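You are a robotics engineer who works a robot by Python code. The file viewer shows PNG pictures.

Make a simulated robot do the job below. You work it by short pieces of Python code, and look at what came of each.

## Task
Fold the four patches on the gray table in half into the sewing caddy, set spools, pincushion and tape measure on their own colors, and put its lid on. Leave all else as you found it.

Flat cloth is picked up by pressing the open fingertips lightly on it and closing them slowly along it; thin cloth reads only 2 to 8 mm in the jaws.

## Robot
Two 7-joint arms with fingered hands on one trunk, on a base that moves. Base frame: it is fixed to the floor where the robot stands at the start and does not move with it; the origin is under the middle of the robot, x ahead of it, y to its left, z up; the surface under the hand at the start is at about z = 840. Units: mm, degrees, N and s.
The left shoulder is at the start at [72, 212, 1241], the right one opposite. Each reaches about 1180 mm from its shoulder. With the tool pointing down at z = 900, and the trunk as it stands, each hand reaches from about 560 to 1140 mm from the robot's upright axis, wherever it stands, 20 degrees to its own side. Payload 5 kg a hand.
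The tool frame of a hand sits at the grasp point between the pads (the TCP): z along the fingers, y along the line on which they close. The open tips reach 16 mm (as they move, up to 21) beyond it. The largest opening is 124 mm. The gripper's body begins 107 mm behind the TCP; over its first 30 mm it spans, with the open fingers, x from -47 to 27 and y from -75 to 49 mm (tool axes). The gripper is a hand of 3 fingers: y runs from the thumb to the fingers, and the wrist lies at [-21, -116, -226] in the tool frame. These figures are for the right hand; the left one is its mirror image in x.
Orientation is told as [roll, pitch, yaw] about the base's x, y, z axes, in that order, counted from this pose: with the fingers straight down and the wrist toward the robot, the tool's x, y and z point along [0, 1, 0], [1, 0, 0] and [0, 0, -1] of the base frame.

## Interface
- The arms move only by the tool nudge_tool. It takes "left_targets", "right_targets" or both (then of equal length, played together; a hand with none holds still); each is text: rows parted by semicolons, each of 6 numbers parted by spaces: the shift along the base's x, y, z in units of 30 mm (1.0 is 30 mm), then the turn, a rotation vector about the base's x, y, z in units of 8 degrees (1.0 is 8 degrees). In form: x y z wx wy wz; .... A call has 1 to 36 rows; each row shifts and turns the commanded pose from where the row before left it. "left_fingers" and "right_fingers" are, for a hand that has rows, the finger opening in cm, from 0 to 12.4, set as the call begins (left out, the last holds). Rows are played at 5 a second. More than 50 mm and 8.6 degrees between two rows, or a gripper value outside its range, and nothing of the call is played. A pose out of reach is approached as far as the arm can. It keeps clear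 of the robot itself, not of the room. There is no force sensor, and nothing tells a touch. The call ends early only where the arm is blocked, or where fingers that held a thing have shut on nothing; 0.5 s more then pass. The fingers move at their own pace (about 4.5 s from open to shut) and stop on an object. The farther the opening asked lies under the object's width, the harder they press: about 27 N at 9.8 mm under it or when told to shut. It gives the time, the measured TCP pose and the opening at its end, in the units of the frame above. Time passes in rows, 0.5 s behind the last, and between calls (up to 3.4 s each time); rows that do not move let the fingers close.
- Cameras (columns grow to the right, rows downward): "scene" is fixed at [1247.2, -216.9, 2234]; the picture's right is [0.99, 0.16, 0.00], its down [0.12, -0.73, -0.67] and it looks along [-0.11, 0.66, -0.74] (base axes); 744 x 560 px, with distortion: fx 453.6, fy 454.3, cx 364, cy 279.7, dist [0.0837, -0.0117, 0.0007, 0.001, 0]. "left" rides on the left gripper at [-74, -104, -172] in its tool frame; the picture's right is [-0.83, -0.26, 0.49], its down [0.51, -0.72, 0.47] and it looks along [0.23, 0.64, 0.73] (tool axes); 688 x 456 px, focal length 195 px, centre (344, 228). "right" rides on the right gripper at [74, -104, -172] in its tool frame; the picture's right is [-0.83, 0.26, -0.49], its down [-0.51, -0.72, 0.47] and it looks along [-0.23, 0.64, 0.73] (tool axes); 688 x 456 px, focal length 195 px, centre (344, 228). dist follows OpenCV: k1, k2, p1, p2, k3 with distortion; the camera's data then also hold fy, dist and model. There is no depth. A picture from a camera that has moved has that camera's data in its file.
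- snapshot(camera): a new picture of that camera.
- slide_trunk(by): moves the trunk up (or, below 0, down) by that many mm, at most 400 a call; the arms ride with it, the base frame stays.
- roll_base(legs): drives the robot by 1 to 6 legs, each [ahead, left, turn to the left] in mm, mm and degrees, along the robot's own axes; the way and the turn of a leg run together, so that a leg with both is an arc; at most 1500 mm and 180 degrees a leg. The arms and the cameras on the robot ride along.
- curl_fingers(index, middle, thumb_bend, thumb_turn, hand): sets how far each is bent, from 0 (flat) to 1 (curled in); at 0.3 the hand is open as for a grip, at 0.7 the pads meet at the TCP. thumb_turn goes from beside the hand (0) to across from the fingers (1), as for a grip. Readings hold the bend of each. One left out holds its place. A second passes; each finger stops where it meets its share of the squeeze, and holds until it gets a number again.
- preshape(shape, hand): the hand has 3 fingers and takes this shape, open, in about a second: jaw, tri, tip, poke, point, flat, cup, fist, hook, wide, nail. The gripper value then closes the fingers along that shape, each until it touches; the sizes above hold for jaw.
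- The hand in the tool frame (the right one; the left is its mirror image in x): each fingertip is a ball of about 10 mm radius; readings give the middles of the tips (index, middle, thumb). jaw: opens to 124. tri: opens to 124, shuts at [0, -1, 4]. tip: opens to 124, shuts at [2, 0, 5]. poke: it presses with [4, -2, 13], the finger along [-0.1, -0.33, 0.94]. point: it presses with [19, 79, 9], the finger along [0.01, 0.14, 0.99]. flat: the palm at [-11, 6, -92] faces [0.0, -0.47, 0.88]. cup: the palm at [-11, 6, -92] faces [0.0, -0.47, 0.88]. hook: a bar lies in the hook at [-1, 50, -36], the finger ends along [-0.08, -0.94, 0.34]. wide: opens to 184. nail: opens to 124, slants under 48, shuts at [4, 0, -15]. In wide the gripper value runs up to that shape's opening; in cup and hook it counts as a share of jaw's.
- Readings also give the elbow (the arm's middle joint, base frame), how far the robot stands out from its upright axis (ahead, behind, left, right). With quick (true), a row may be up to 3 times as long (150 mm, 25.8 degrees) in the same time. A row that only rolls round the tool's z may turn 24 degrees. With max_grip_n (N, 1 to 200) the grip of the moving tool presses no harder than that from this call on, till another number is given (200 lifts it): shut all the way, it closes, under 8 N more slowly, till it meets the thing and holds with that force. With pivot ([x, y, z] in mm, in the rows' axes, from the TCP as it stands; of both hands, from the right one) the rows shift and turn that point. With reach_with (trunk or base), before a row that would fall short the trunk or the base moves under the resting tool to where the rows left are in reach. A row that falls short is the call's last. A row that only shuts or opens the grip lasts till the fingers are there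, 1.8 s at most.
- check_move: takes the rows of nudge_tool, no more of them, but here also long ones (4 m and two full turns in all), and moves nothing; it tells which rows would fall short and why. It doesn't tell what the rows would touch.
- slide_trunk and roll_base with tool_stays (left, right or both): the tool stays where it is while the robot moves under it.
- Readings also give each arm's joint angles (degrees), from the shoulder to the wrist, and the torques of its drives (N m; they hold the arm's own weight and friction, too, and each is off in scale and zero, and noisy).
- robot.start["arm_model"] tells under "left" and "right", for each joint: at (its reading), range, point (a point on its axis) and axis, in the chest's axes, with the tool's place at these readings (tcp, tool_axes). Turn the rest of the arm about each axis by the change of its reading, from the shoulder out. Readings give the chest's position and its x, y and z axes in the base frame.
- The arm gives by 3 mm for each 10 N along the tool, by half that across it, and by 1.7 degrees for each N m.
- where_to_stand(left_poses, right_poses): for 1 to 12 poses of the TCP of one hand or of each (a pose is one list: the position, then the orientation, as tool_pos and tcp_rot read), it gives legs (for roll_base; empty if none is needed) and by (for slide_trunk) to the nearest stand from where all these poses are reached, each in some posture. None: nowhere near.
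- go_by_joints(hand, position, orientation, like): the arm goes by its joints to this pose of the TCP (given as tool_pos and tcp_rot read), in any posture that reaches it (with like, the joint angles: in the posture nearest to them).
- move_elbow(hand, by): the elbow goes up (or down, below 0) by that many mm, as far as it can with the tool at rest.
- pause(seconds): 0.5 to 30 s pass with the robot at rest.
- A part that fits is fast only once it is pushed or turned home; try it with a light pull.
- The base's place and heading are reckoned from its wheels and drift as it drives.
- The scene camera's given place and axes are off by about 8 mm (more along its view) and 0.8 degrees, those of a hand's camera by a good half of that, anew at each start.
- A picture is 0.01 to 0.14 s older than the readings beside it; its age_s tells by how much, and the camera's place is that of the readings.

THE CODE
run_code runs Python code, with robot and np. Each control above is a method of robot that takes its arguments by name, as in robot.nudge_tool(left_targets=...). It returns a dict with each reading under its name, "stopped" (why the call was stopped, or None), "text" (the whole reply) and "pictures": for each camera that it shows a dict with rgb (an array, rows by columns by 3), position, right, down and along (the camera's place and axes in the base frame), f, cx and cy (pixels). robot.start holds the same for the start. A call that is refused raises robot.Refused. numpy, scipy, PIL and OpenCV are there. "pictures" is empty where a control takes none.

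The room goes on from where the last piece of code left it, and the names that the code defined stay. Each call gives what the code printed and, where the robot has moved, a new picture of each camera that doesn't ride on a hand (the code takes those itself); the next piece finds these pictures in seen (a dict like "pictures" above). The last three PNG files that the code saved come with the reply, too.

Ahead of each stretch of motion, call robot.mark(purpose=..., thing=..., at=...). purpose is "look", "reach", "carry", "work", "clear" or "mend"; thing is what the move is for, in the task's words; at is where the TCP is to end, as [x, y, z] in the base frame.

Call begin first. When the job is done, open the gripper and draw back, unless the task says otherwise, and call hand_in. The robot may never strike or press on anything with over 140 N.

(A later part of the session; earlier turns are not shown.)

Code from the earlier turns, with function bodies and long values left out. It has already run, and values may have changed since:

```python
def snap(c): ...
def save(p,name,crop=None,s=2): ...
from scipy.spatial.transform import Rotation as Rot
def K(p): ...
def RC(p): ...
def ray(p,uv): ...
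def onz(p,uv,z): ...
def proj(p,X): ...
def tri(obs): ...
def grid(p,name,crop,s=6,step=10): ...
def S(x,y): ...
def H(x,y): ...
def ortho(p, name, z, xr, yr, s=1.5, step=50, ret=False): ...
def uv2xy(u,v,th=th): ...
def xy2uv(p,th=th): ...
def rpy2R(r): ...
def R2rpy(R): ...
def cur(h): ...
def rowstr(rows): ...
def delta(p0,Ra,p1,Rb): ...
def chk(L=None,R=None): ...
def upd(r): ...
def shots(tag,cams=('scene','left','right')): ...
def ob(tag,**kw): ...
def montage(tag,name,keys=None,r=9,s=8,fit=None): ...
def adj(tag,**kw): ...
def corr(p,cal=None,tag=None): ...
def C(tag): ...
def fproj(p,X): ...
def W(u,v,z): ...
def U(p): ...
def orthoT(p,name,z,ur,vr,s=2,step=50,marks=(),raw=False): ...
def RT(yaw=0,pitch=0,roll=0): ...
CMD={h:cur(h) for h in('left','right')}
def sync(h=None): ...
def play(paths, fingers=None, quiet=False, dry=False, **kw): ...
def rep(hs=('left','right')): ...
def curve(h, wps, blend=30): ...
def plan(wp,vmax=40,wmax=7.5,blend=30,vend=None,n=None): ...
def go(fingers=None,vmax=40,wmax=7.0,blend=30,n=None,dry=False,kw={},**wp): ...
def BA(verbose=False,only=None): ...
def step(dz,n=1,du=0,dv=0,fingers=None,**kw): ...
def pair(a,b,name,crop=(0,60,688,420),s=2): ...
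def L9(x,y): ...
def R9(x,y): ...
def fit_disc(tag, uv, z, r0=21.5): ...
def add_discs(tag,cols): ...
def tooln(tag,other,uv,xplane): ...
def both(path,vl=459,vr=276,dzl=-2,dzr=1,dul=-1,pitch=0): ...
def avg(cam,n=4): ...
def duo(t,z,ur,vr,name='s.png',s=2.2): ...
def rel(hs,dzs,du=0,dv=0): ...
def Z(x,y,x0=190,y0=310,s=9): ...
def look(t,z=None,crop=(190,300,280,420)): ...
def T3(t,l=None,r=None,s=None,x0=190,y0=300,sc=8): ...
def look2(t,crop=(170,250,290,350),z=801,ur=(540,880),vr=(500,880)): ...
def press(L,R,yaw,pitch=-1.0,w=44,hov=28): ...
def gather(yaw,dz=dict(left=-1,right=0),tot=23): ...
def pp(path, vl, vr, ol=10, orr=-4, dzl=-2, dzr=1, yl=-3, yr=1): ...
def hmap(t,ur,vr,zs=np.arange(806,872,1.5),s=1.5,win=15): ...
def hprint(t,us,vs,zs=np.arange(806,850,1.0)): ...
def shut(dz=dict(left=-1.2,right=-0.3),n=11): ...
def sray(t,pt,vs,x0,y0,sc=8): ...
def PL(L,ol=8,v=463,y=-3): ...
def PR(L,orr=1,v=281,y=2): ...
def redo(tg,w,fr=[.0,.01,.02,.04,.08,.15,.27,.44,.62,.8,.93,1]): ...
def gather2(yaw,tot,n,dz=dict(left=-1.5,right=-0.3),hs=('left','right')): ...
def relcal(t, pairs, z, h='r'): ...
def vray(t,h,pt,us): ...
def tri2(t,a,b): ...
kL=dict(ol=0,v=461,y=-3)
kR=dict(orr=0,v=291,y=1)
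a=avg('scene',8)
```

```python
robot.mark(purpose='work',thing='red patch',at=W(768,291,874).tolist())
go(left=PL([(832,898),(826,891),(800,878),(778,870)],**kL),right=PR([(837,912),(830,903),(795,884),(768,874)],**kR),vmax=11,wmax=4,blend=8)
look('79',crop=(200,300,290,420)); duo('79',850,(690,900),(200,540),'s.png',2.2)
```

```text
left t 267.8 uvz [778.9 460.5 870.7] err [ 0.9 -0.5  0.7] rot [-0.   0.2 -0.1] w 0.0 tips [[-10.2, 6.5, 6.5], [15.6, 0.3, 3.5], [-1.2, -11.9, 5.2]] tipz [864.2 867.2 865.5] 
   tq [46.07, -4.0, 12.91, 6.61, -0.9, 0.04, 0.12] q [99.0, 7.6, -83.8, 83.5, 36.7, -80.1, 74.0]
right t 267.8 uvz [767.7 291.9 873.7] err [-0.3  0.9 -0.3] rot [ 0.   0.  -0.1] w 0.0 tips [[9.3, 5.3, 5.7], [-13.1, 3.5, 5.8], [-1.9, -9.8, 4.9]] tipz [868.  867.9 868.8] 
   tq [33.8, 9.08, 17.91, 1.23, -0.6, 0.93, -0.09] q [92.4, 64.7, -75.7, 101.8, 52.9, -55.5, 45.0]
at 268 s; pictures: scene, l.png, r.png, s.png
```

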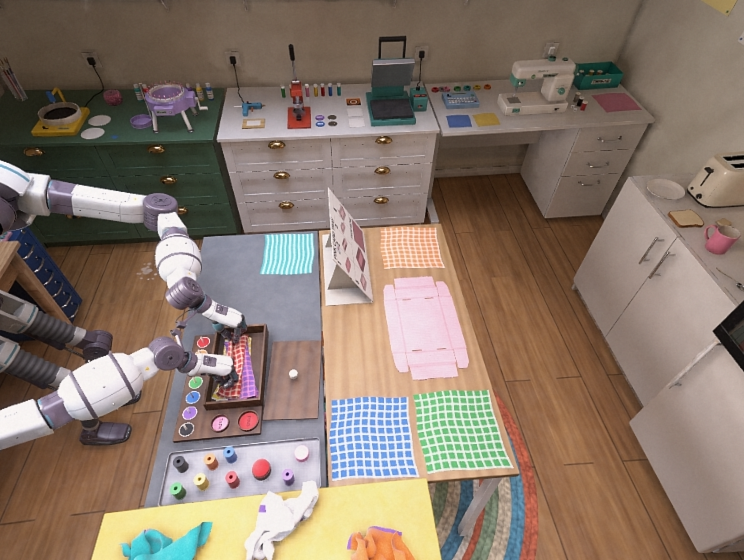

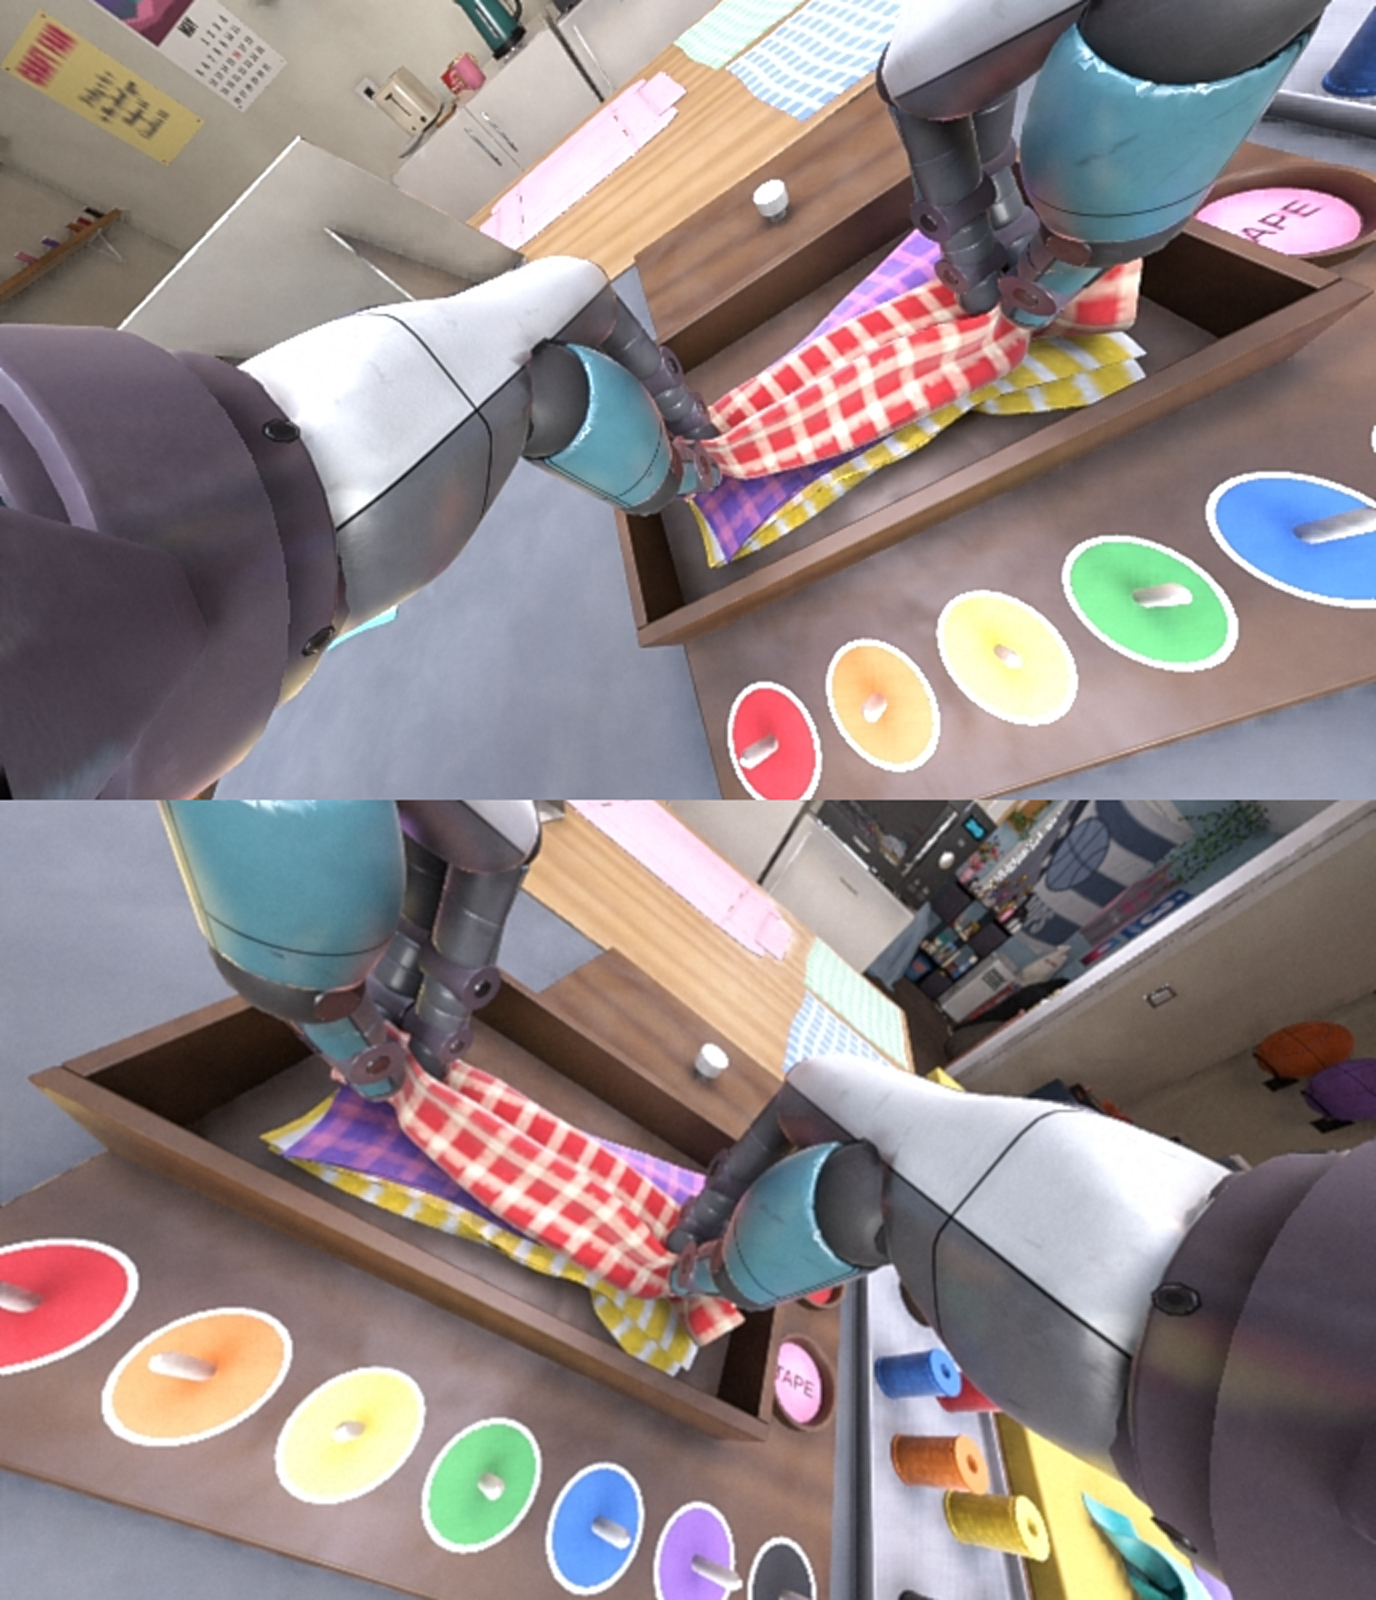

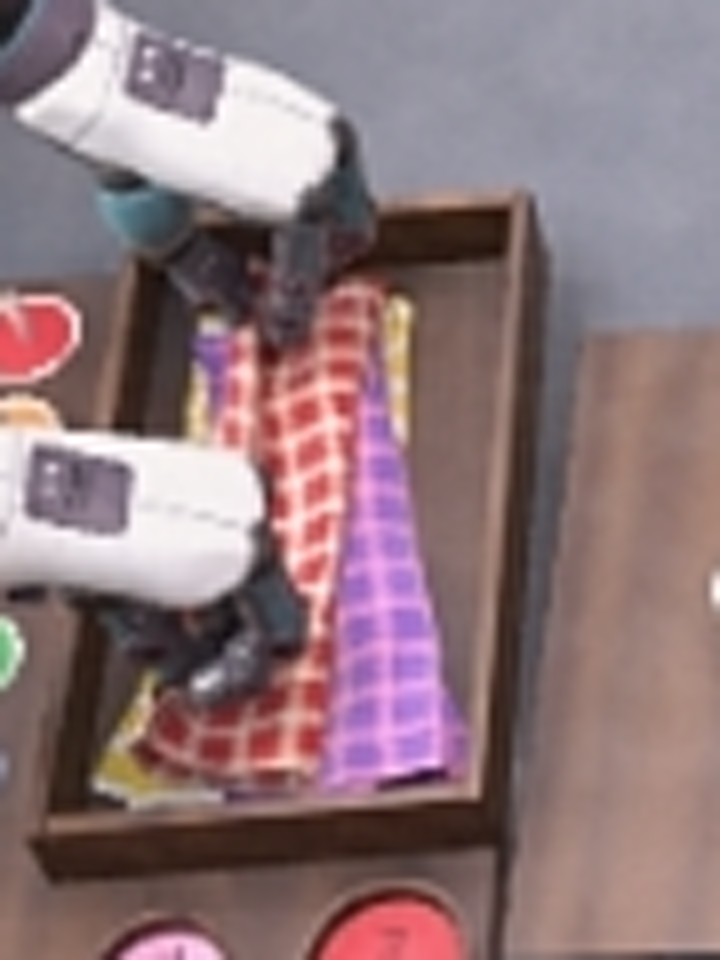

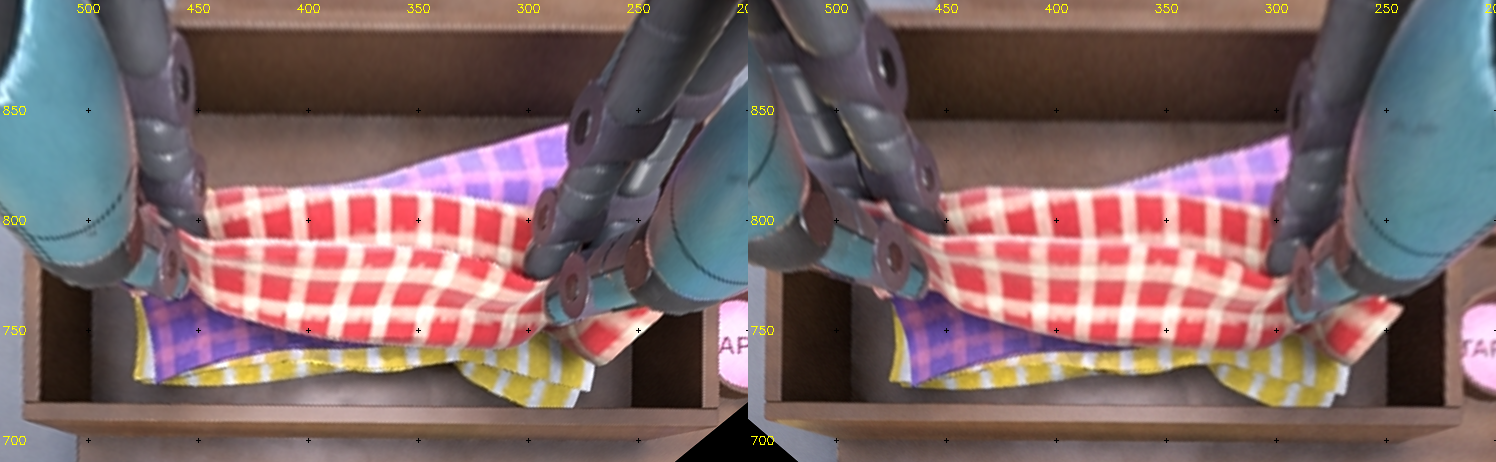

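```python
a=avg('scene',8);save(a,'r.png',(208,370,252,406),24)
save(avg('right',3),'s.png',(120,130,300,270),8)
save(avg('left',3),'l.png',(470,130,600,240),9)
```

```text
at 268 s; pictures: r.png, s.png, l.png
```

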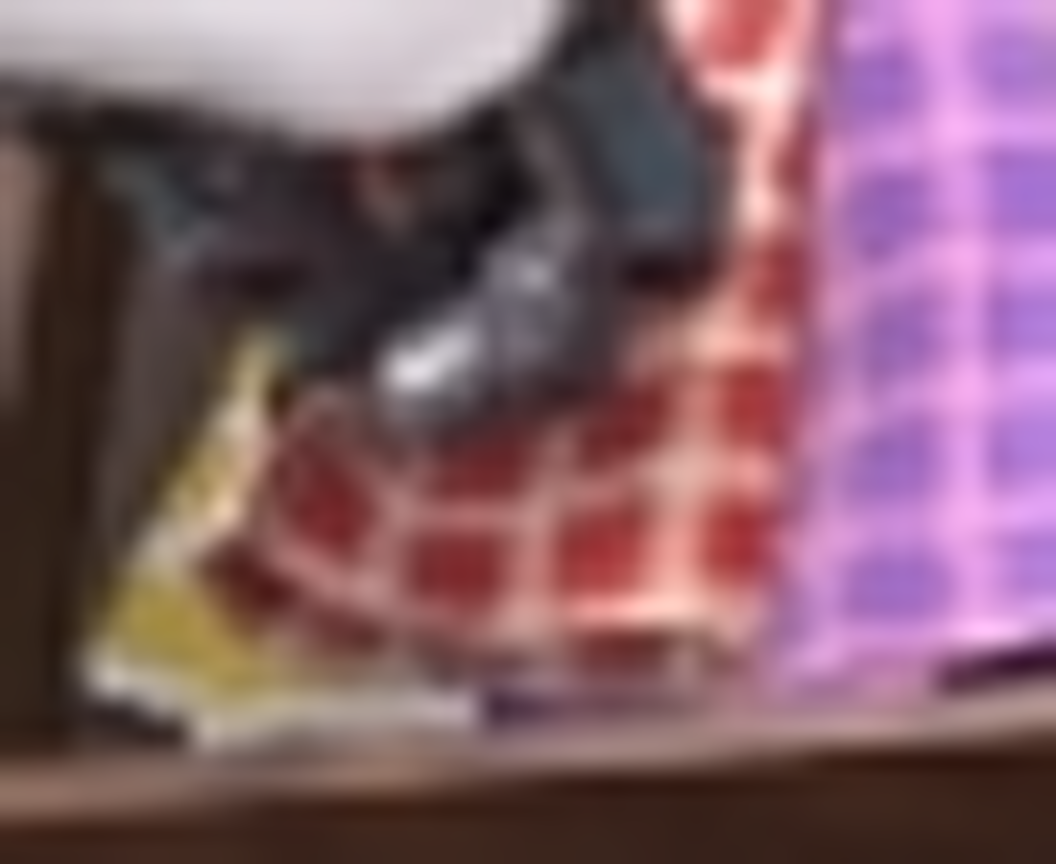

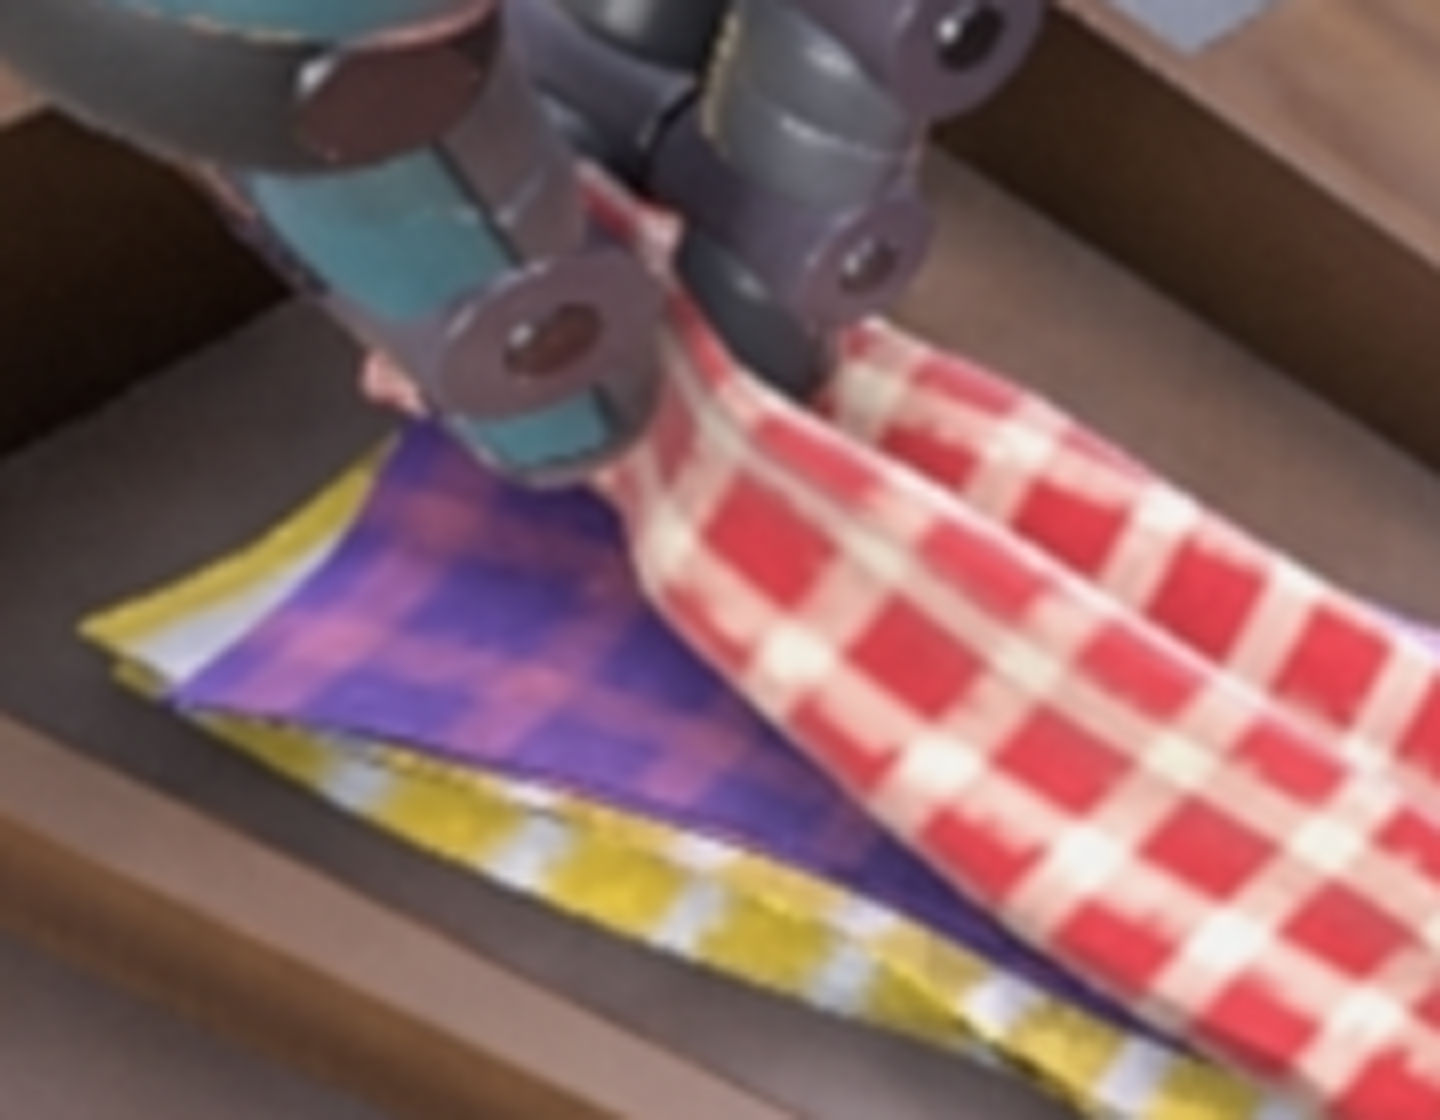

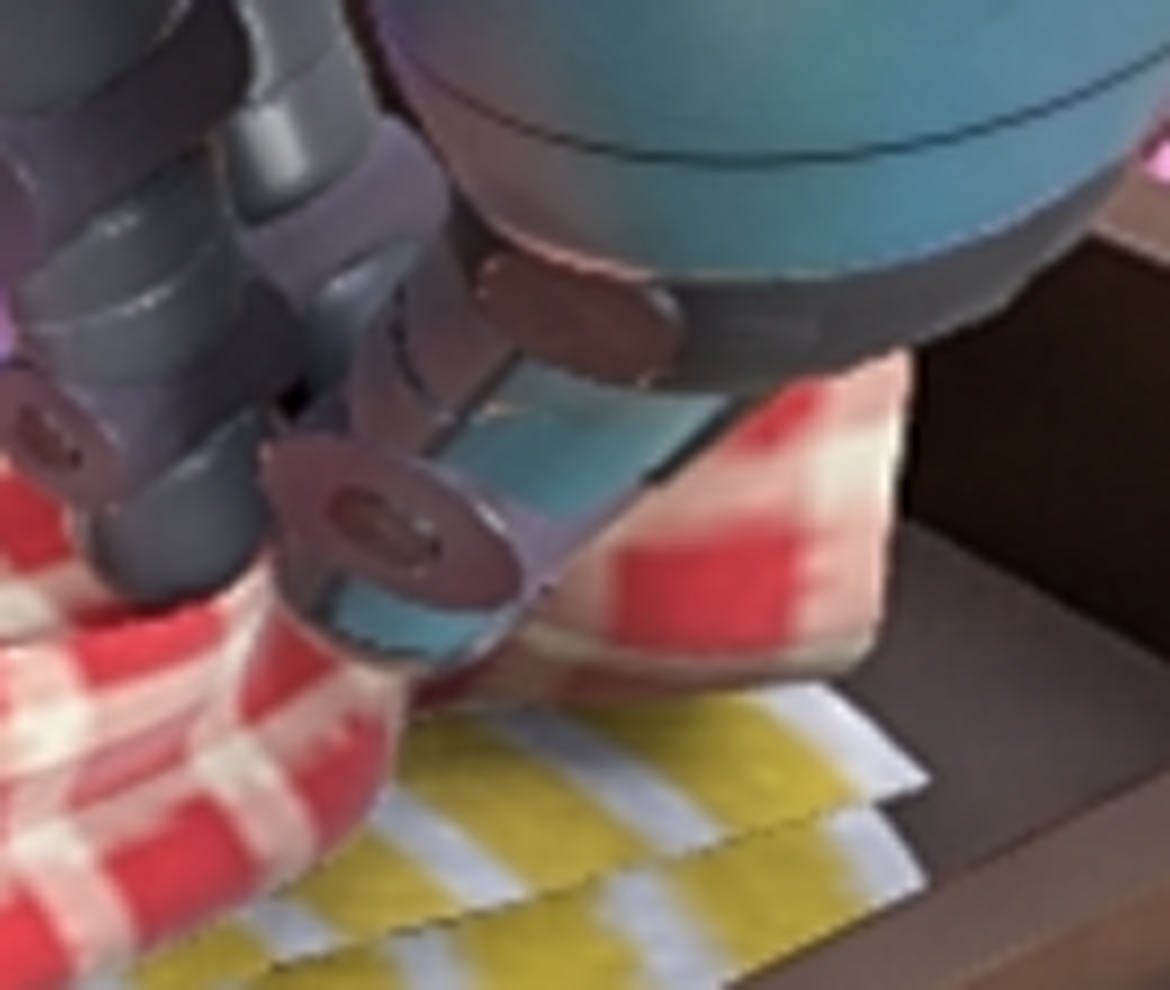

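```python
robot.mark(purpose='work',thing='red patch',at=W(749,290,875).tolist())
go(left=PL([(765,874,0,1),(753,873,0,2)],**kL),right=PR([(758,877,0,-.5),(749,875,0,-1)],**kR),vmax=8,wmax=4,blend=8)
look('80',crop=(200,300,290,420)); duo('80',850,(690,900),(200,540),'s.png',2.2)
```

```text
left t 269.3 uvz [753.7 461.7 873. ] err [ 0.7 -1.3  0. ] rot [-0.1  0.3 -0.1] w 0.0 tips [[-10.2, 6.5, 6.5], [15.6, 0.3, 3.5], [-1.2, -11.9, 5.2]] tipz [866.5 869.5 867.9] 
   tq [45.72, -4.36, 12.74, 7.11, -0.88, -0.12, 0.2] q [98.3, 8.7, -83.7, 87.9, 35.9, -82.8, 75.9]
right t 269.3 uvz [749.  290.7 874.5] err [-0.   0.7 -0.5] rot [ 0.   0.  -0.1] w 0.0 tips [[9.3, 5.3, 5.7], [-13.1, 3.5, 5.8], [-1.9, -9.8, 4.9]] tipz [868.8 868.7 869.6] 
   tq [32.29, 10.31, 17.89, 1.73, -0.6, 0.86, -0.06] q [91.6, 66.6, -75.4, 104.7, 52.3, -55.8, 46.2]
at 269 s; pictures: scene, l.png, r.png, s.png
```

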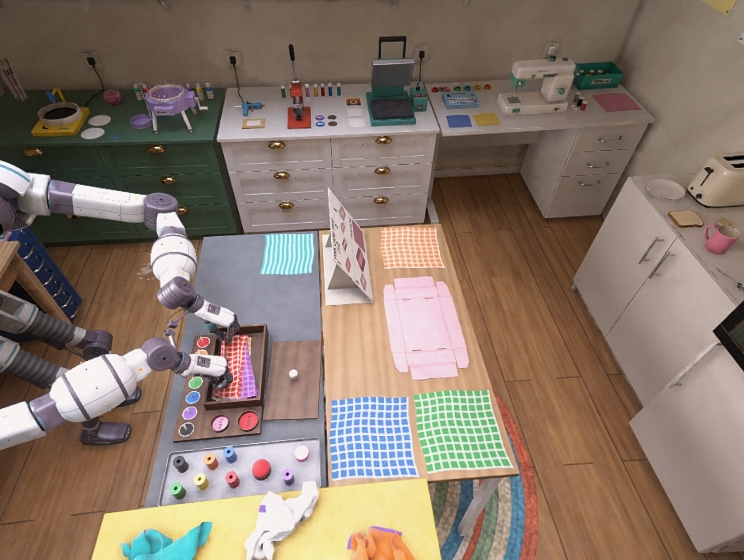

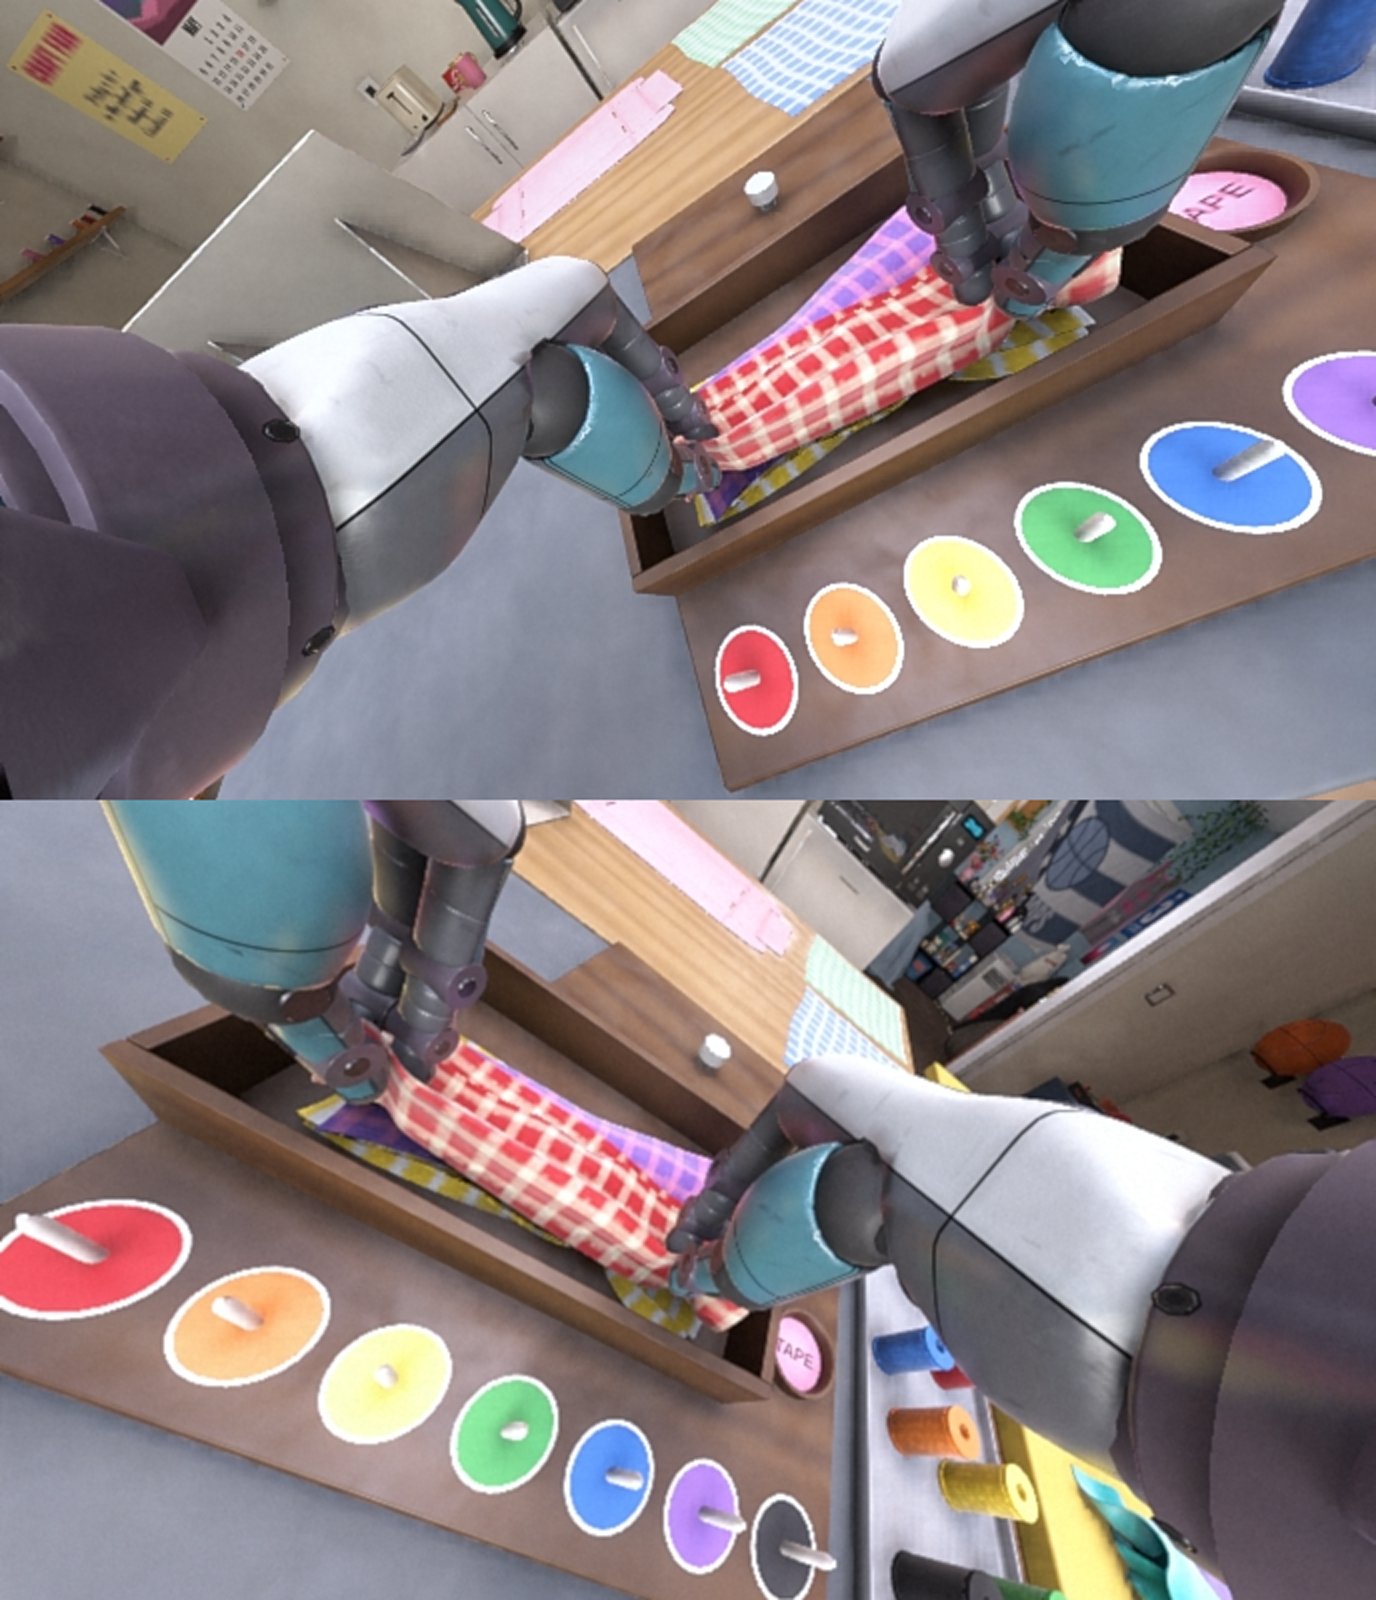

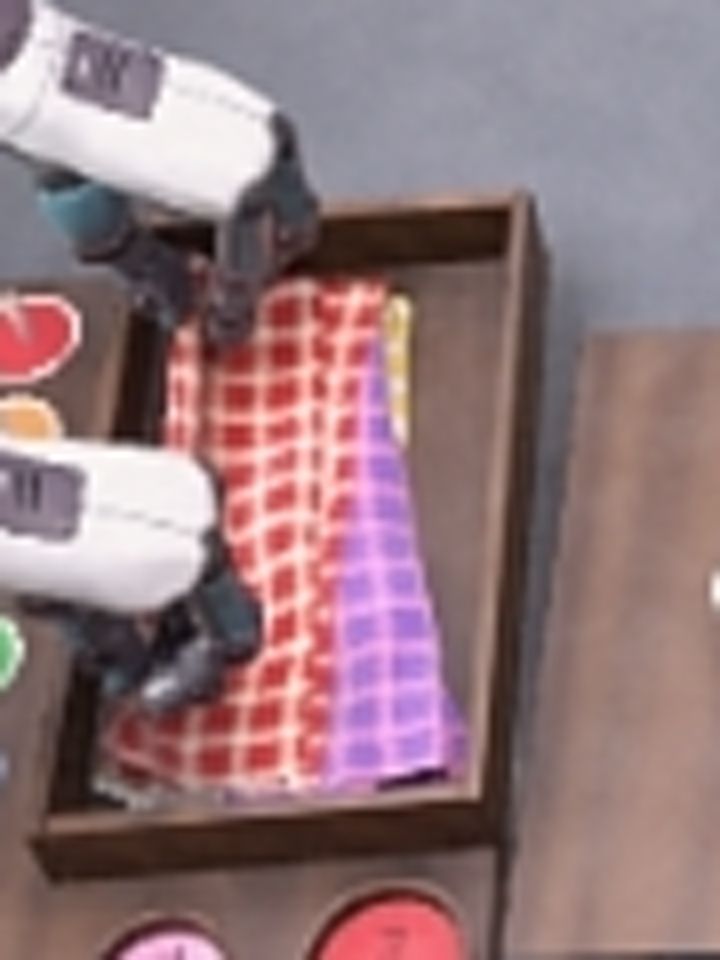

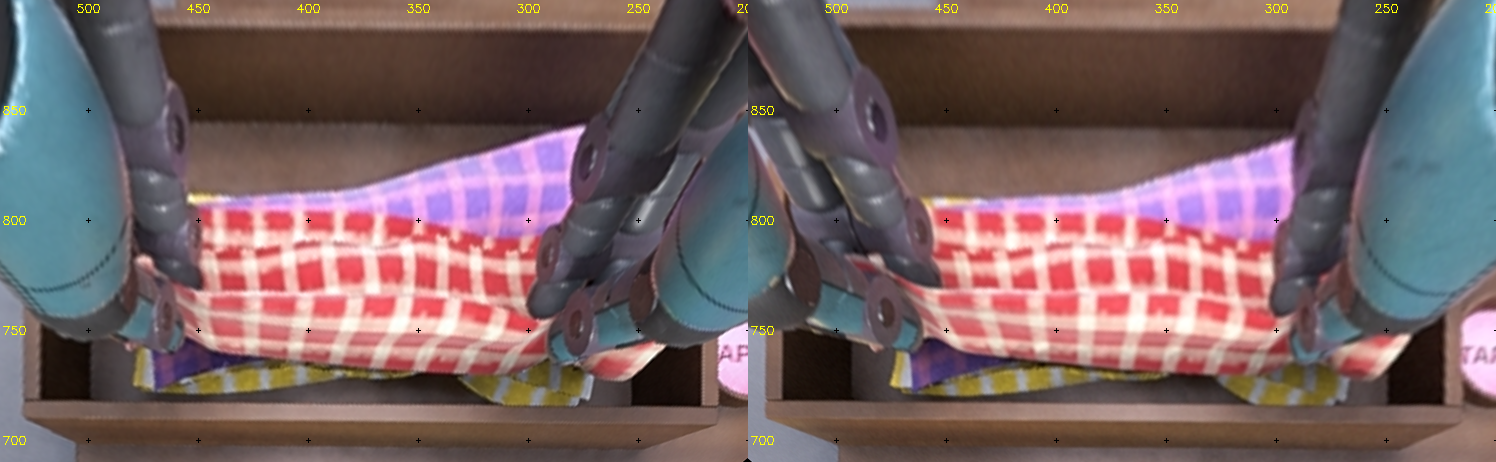

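```python
a=avg('scene',10);save(a,'r.png',(210,328,256,404),14)
p=dict(C('80s'));p['rgb']=a['rgb'] if isinstance(a,dict) else a
orthoT(p,'s.png',843,(700,880),(215,525),4.5,step=20)
```

```text
at 269 s; pictures: r.png, s.png
```

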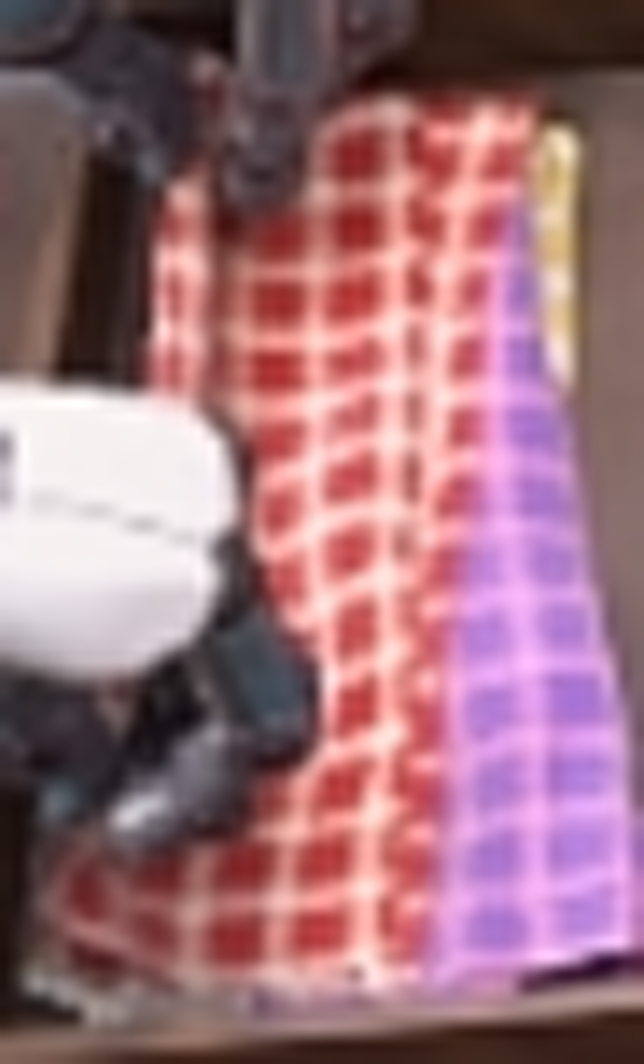

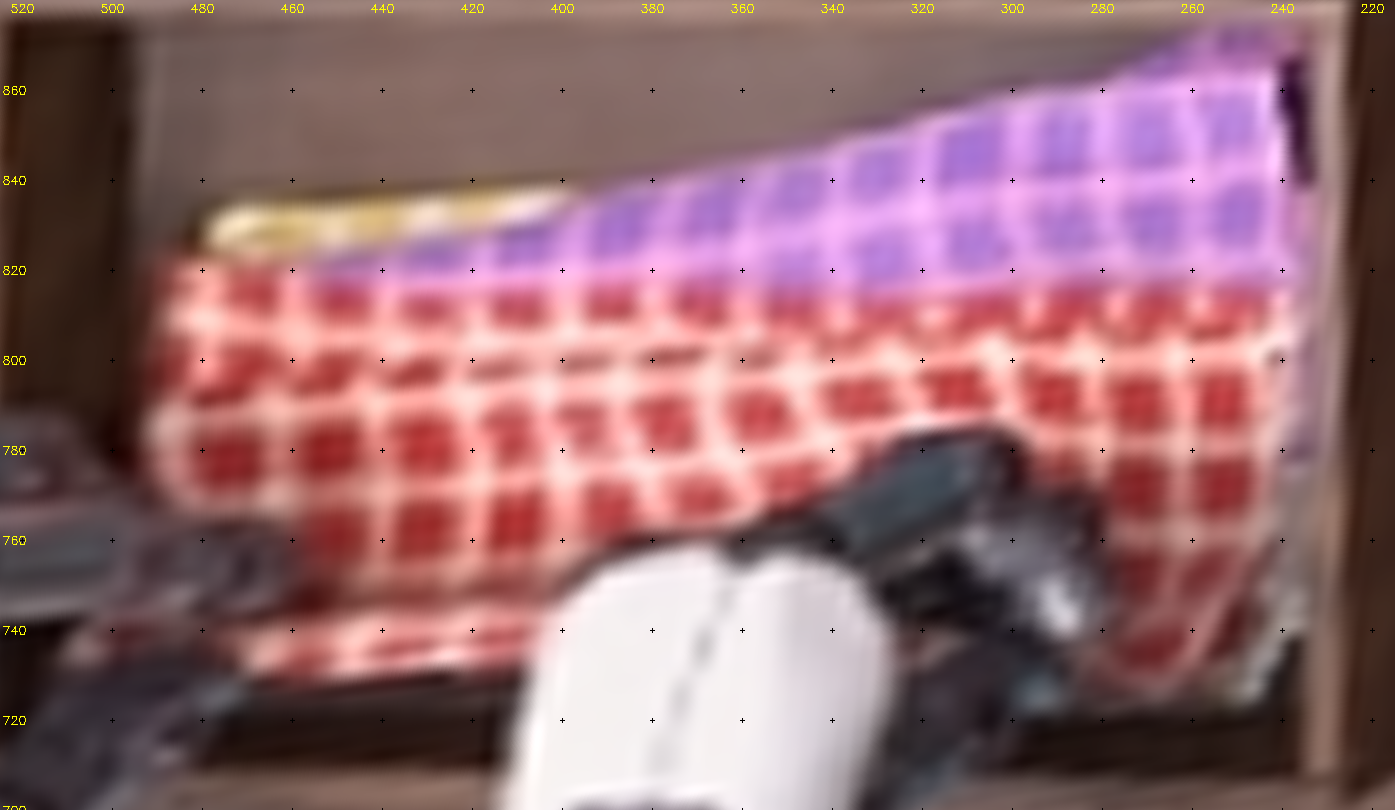

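```python
robot.mark(purpose='work',thing='red patch',at=W(772,463,869).tolist())
go(left=PL([(762,870,-6,2),(772,869,-12,2)],**kL),right=PR([(752,873,-3,-1),(755,872,-6,-1)],**kR),vmax=6,wmax=3,blend=8)
look('81',crop=(200,300,290,420))
def sortho(t,z=843,name='s.png',n=8,ur=(700,890),vr=(215,525),s=4.5):
    a=avg('scene',n);p=dict(C(t+'s'));p['rgb']=a['rgb'] if isinstance(a,dict) else a
    orthoT(p,name,z,ur,vr,s,step=20)
sortho('81')
```

```text
left t 270.9 uvz [773.2 461.9 869.6] err [ 1.2 -1.1  0.6] rot [ 0.   0.3 -0.3] w 0.0 tips [[-10.2, 6.5, 6.5], [15.6, 0.3, 3.5], [-1.2, -11.9, 5.2]] tipz [864.5 866.3 862.1] 
   tq [44.83, -4.21, 13.28, 6.91, -1.14, -0.17, 0.07] q [97.9, 9.7, -87.8, 90.6, 23.0, -80.0, 82.1]
right t 270.9 uvz [755.  290.7 871.7] err [ 0.   0.7 -0.3] rot [-0.2  0.3 -0.1] w 0.0 tips [[9.3, 5.3, 5.7], [-13.1, 3.5, 5.8], [-1.9, -9.8, 4.9]] tipz [866.5 866.3 865.9] 
   tq [30.38, 11.07, 17.54, 1.69, -0.77, 1.02, -0.05] q [90.4, 67.8, -76.4, 106.7, 44.8, -51.0, 51.6]
at 271 s; pictures: scene, l.png, r.png, s.png
```

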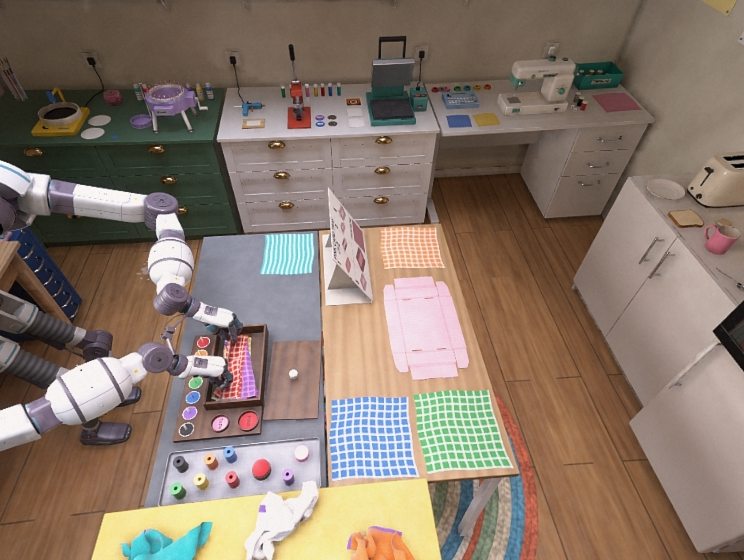

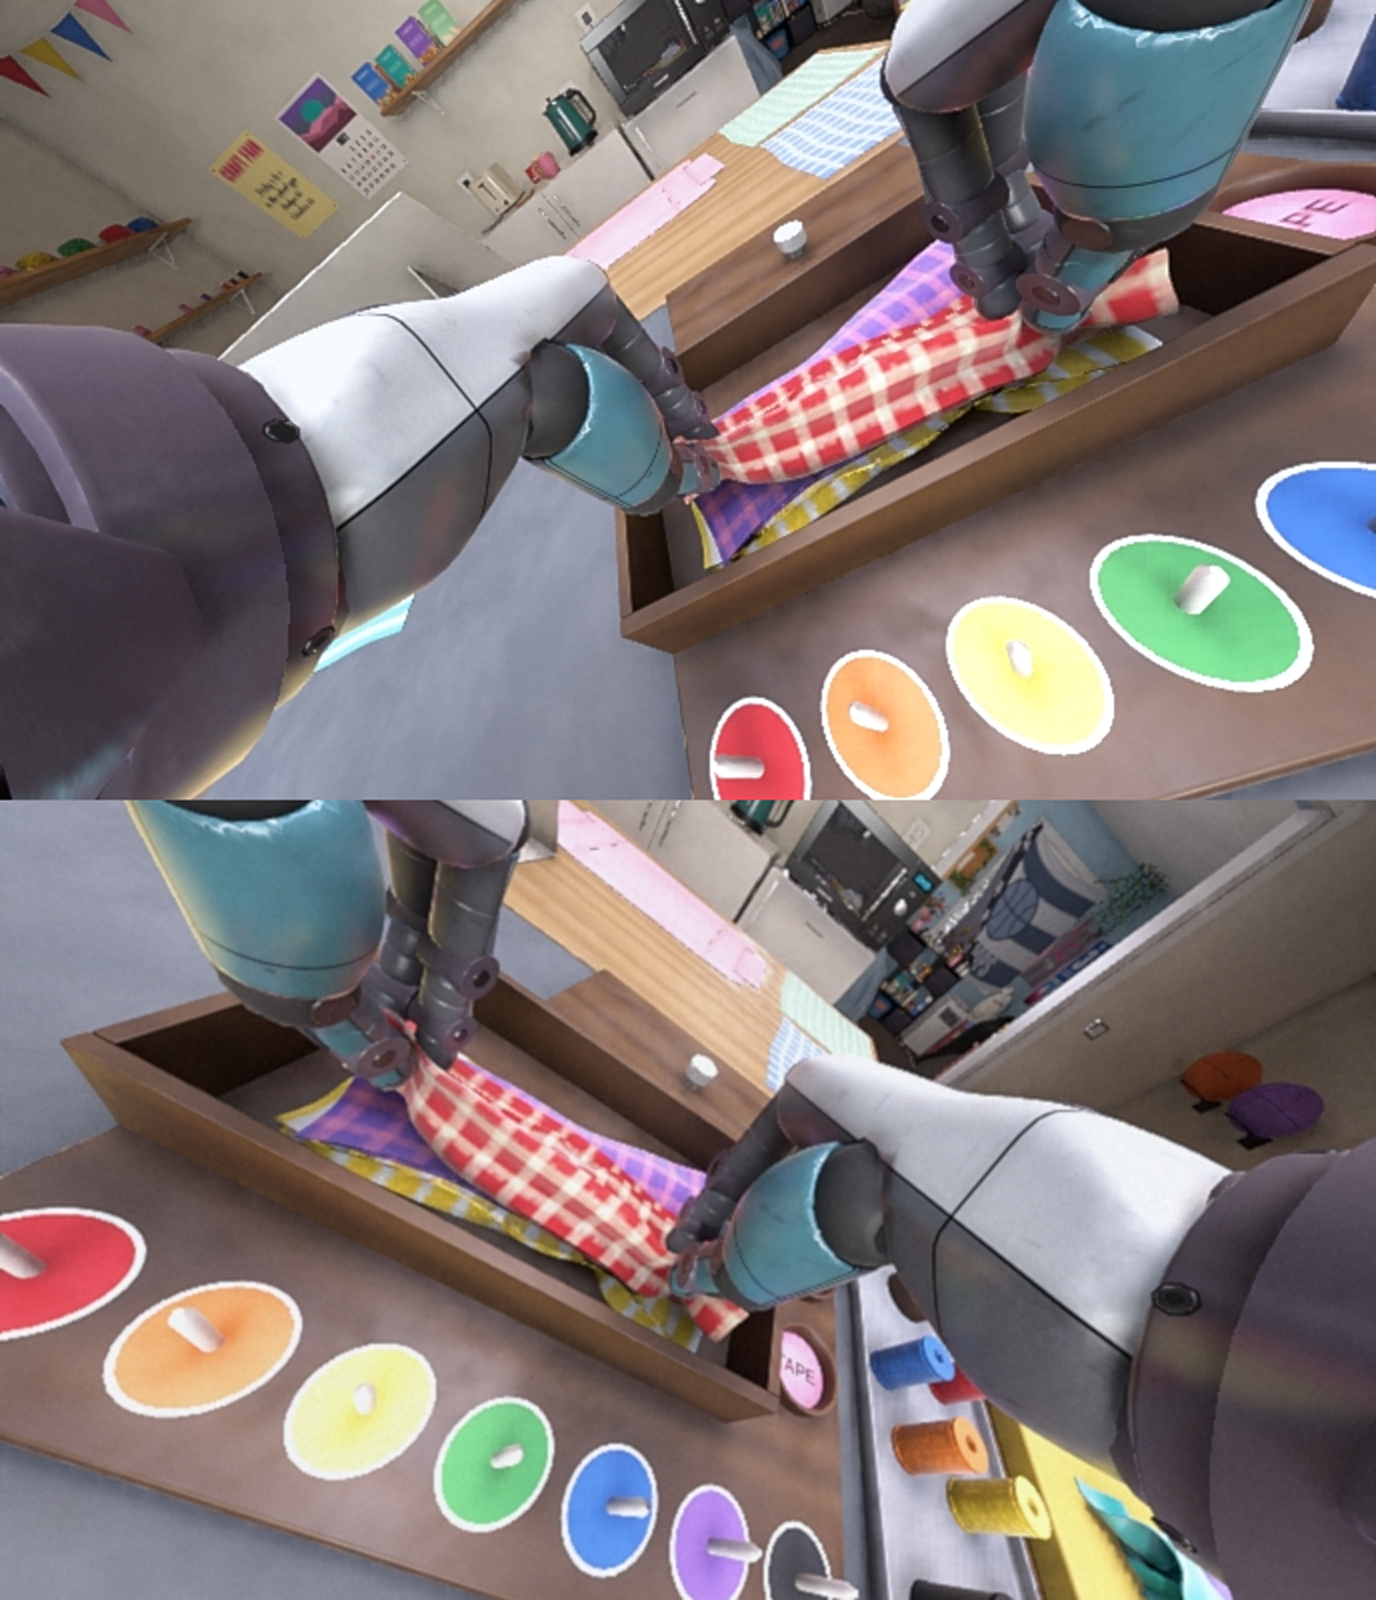

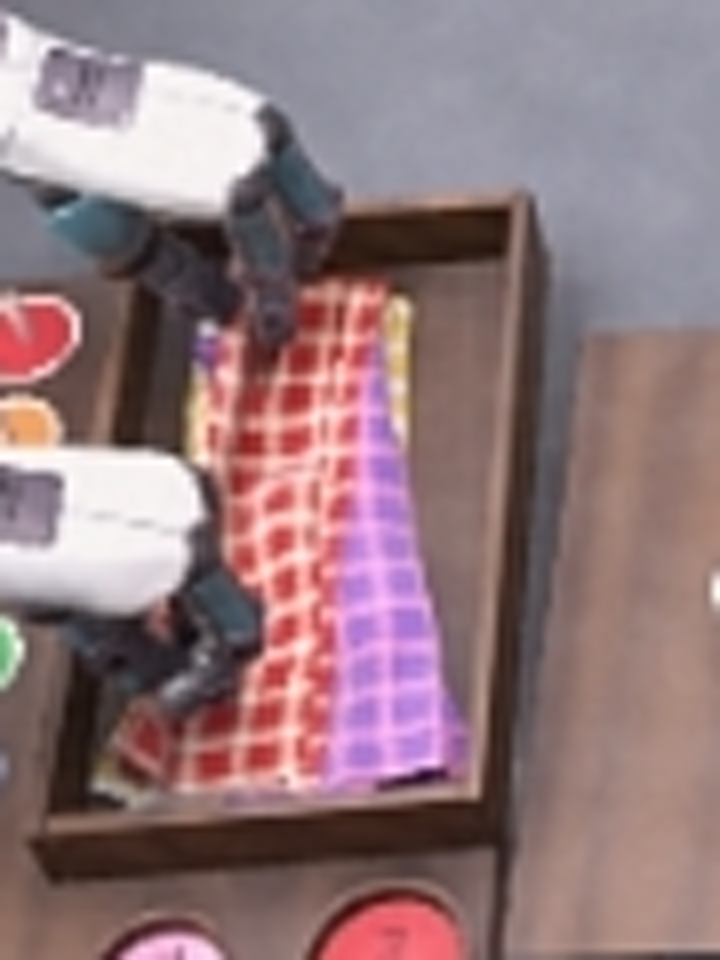

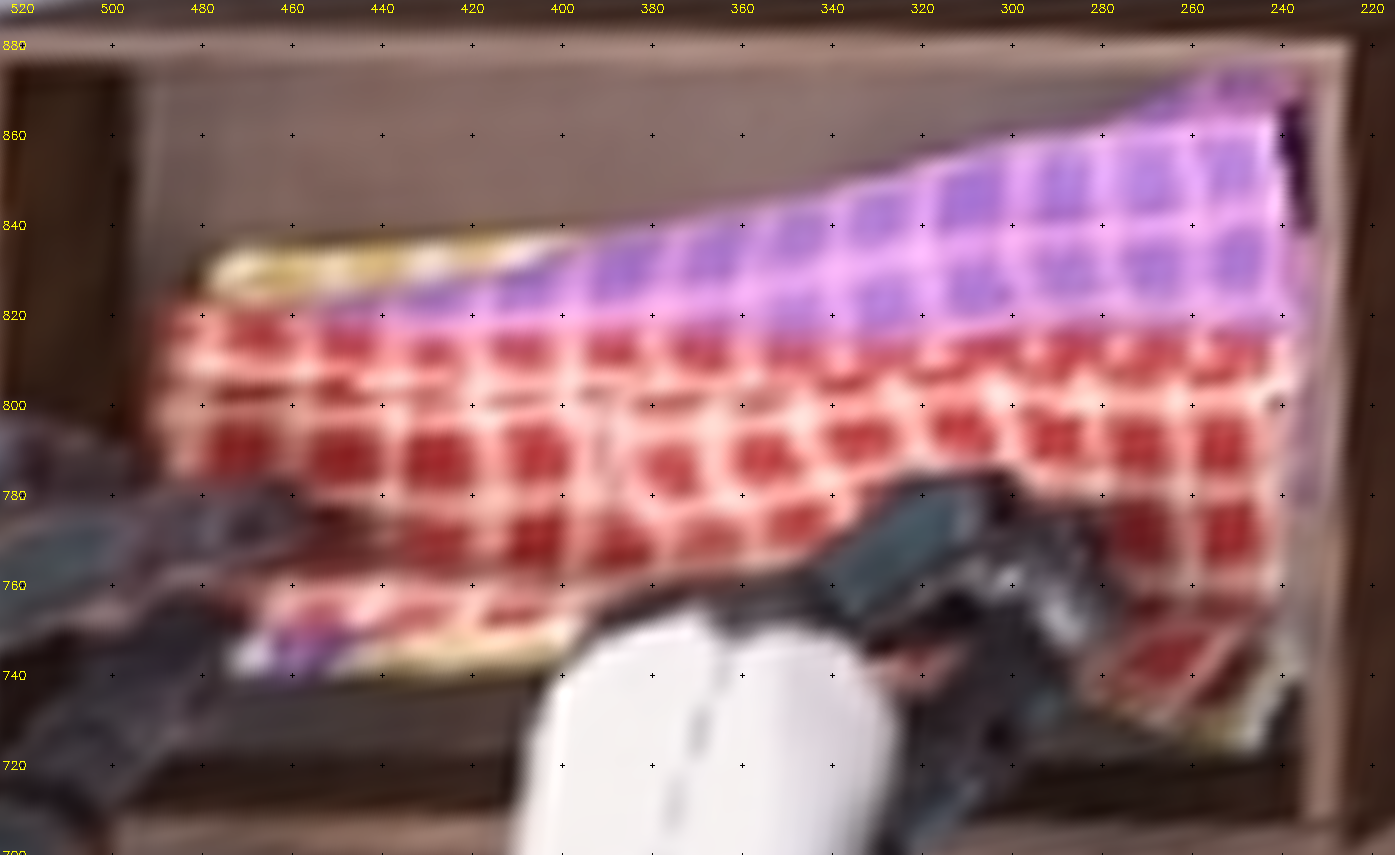

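```python
robot.mark(purpose='clear',thing='red patch',at=W(785,475,945).tolist())
pa=[(1,0),(2,1),(3,2),(4,4),(5,8),(6,15),(8,26),(10,42),(13,60),(16,75)]
P={}
for h in ('left','right'):
    q0=U(CMD[h][0]);Ra=CMD[h][1];Rb=RT(0,0);rv=Rot.from_matrix(Rb@Ra.T).as_rotvec()
    P[h]=[(W(q0[0]+a,q0[1]+max(0,b-20)*0.2,q0[2]+b),Rot.from_rotvec(rv*b/75).as_matrix()@Ra) for a,b in pa]
play(P,dict(left=44,right=44))
look('82',crop=(200,300,290,420)); duo('82',848,(690,900),(200,540),'s.png',2.2)
```

```text
left t 273.4 uvz [788.5 472.5 943.6] err [ 0.5 -1.5 -0.4] rot [ 0.   0.4 -0. ] w 42.7 tips [[-9.5, 31.9, 4.9], [15.5, 31.7, 4.0], [0.0, -32.8, 4.6]] tipz [938.5 939.4 939.2] 
   tq [47.72, -3.29, 12.64, 6.49, -0.93, 0.13, 0.22] q [103.5, 8.1, -80.6, 84.8, 40.6, -85.9, 74.0]
right t 273.4 uvz [771.4 301.4 946.4] err [ 0.4  0.4 -0.6] rot [-0.   0.2 -0.2] w 42.3 tips [[9.2, 31.9, 5.0], [-14.8, 32.3, 5.6], [0.2, -32.4, 4.4]] tipz [941.3 940.7 942.1] 
   tq [33.6, 7.62, 18.16, 1.17, -0.87, 0.87, 0.07] q [98.6, 64.7, -74.7, 103.9, 57.2, -62.4, 44.7]
at 273 s; pictures: scene, l.png, r.png, s.png
```

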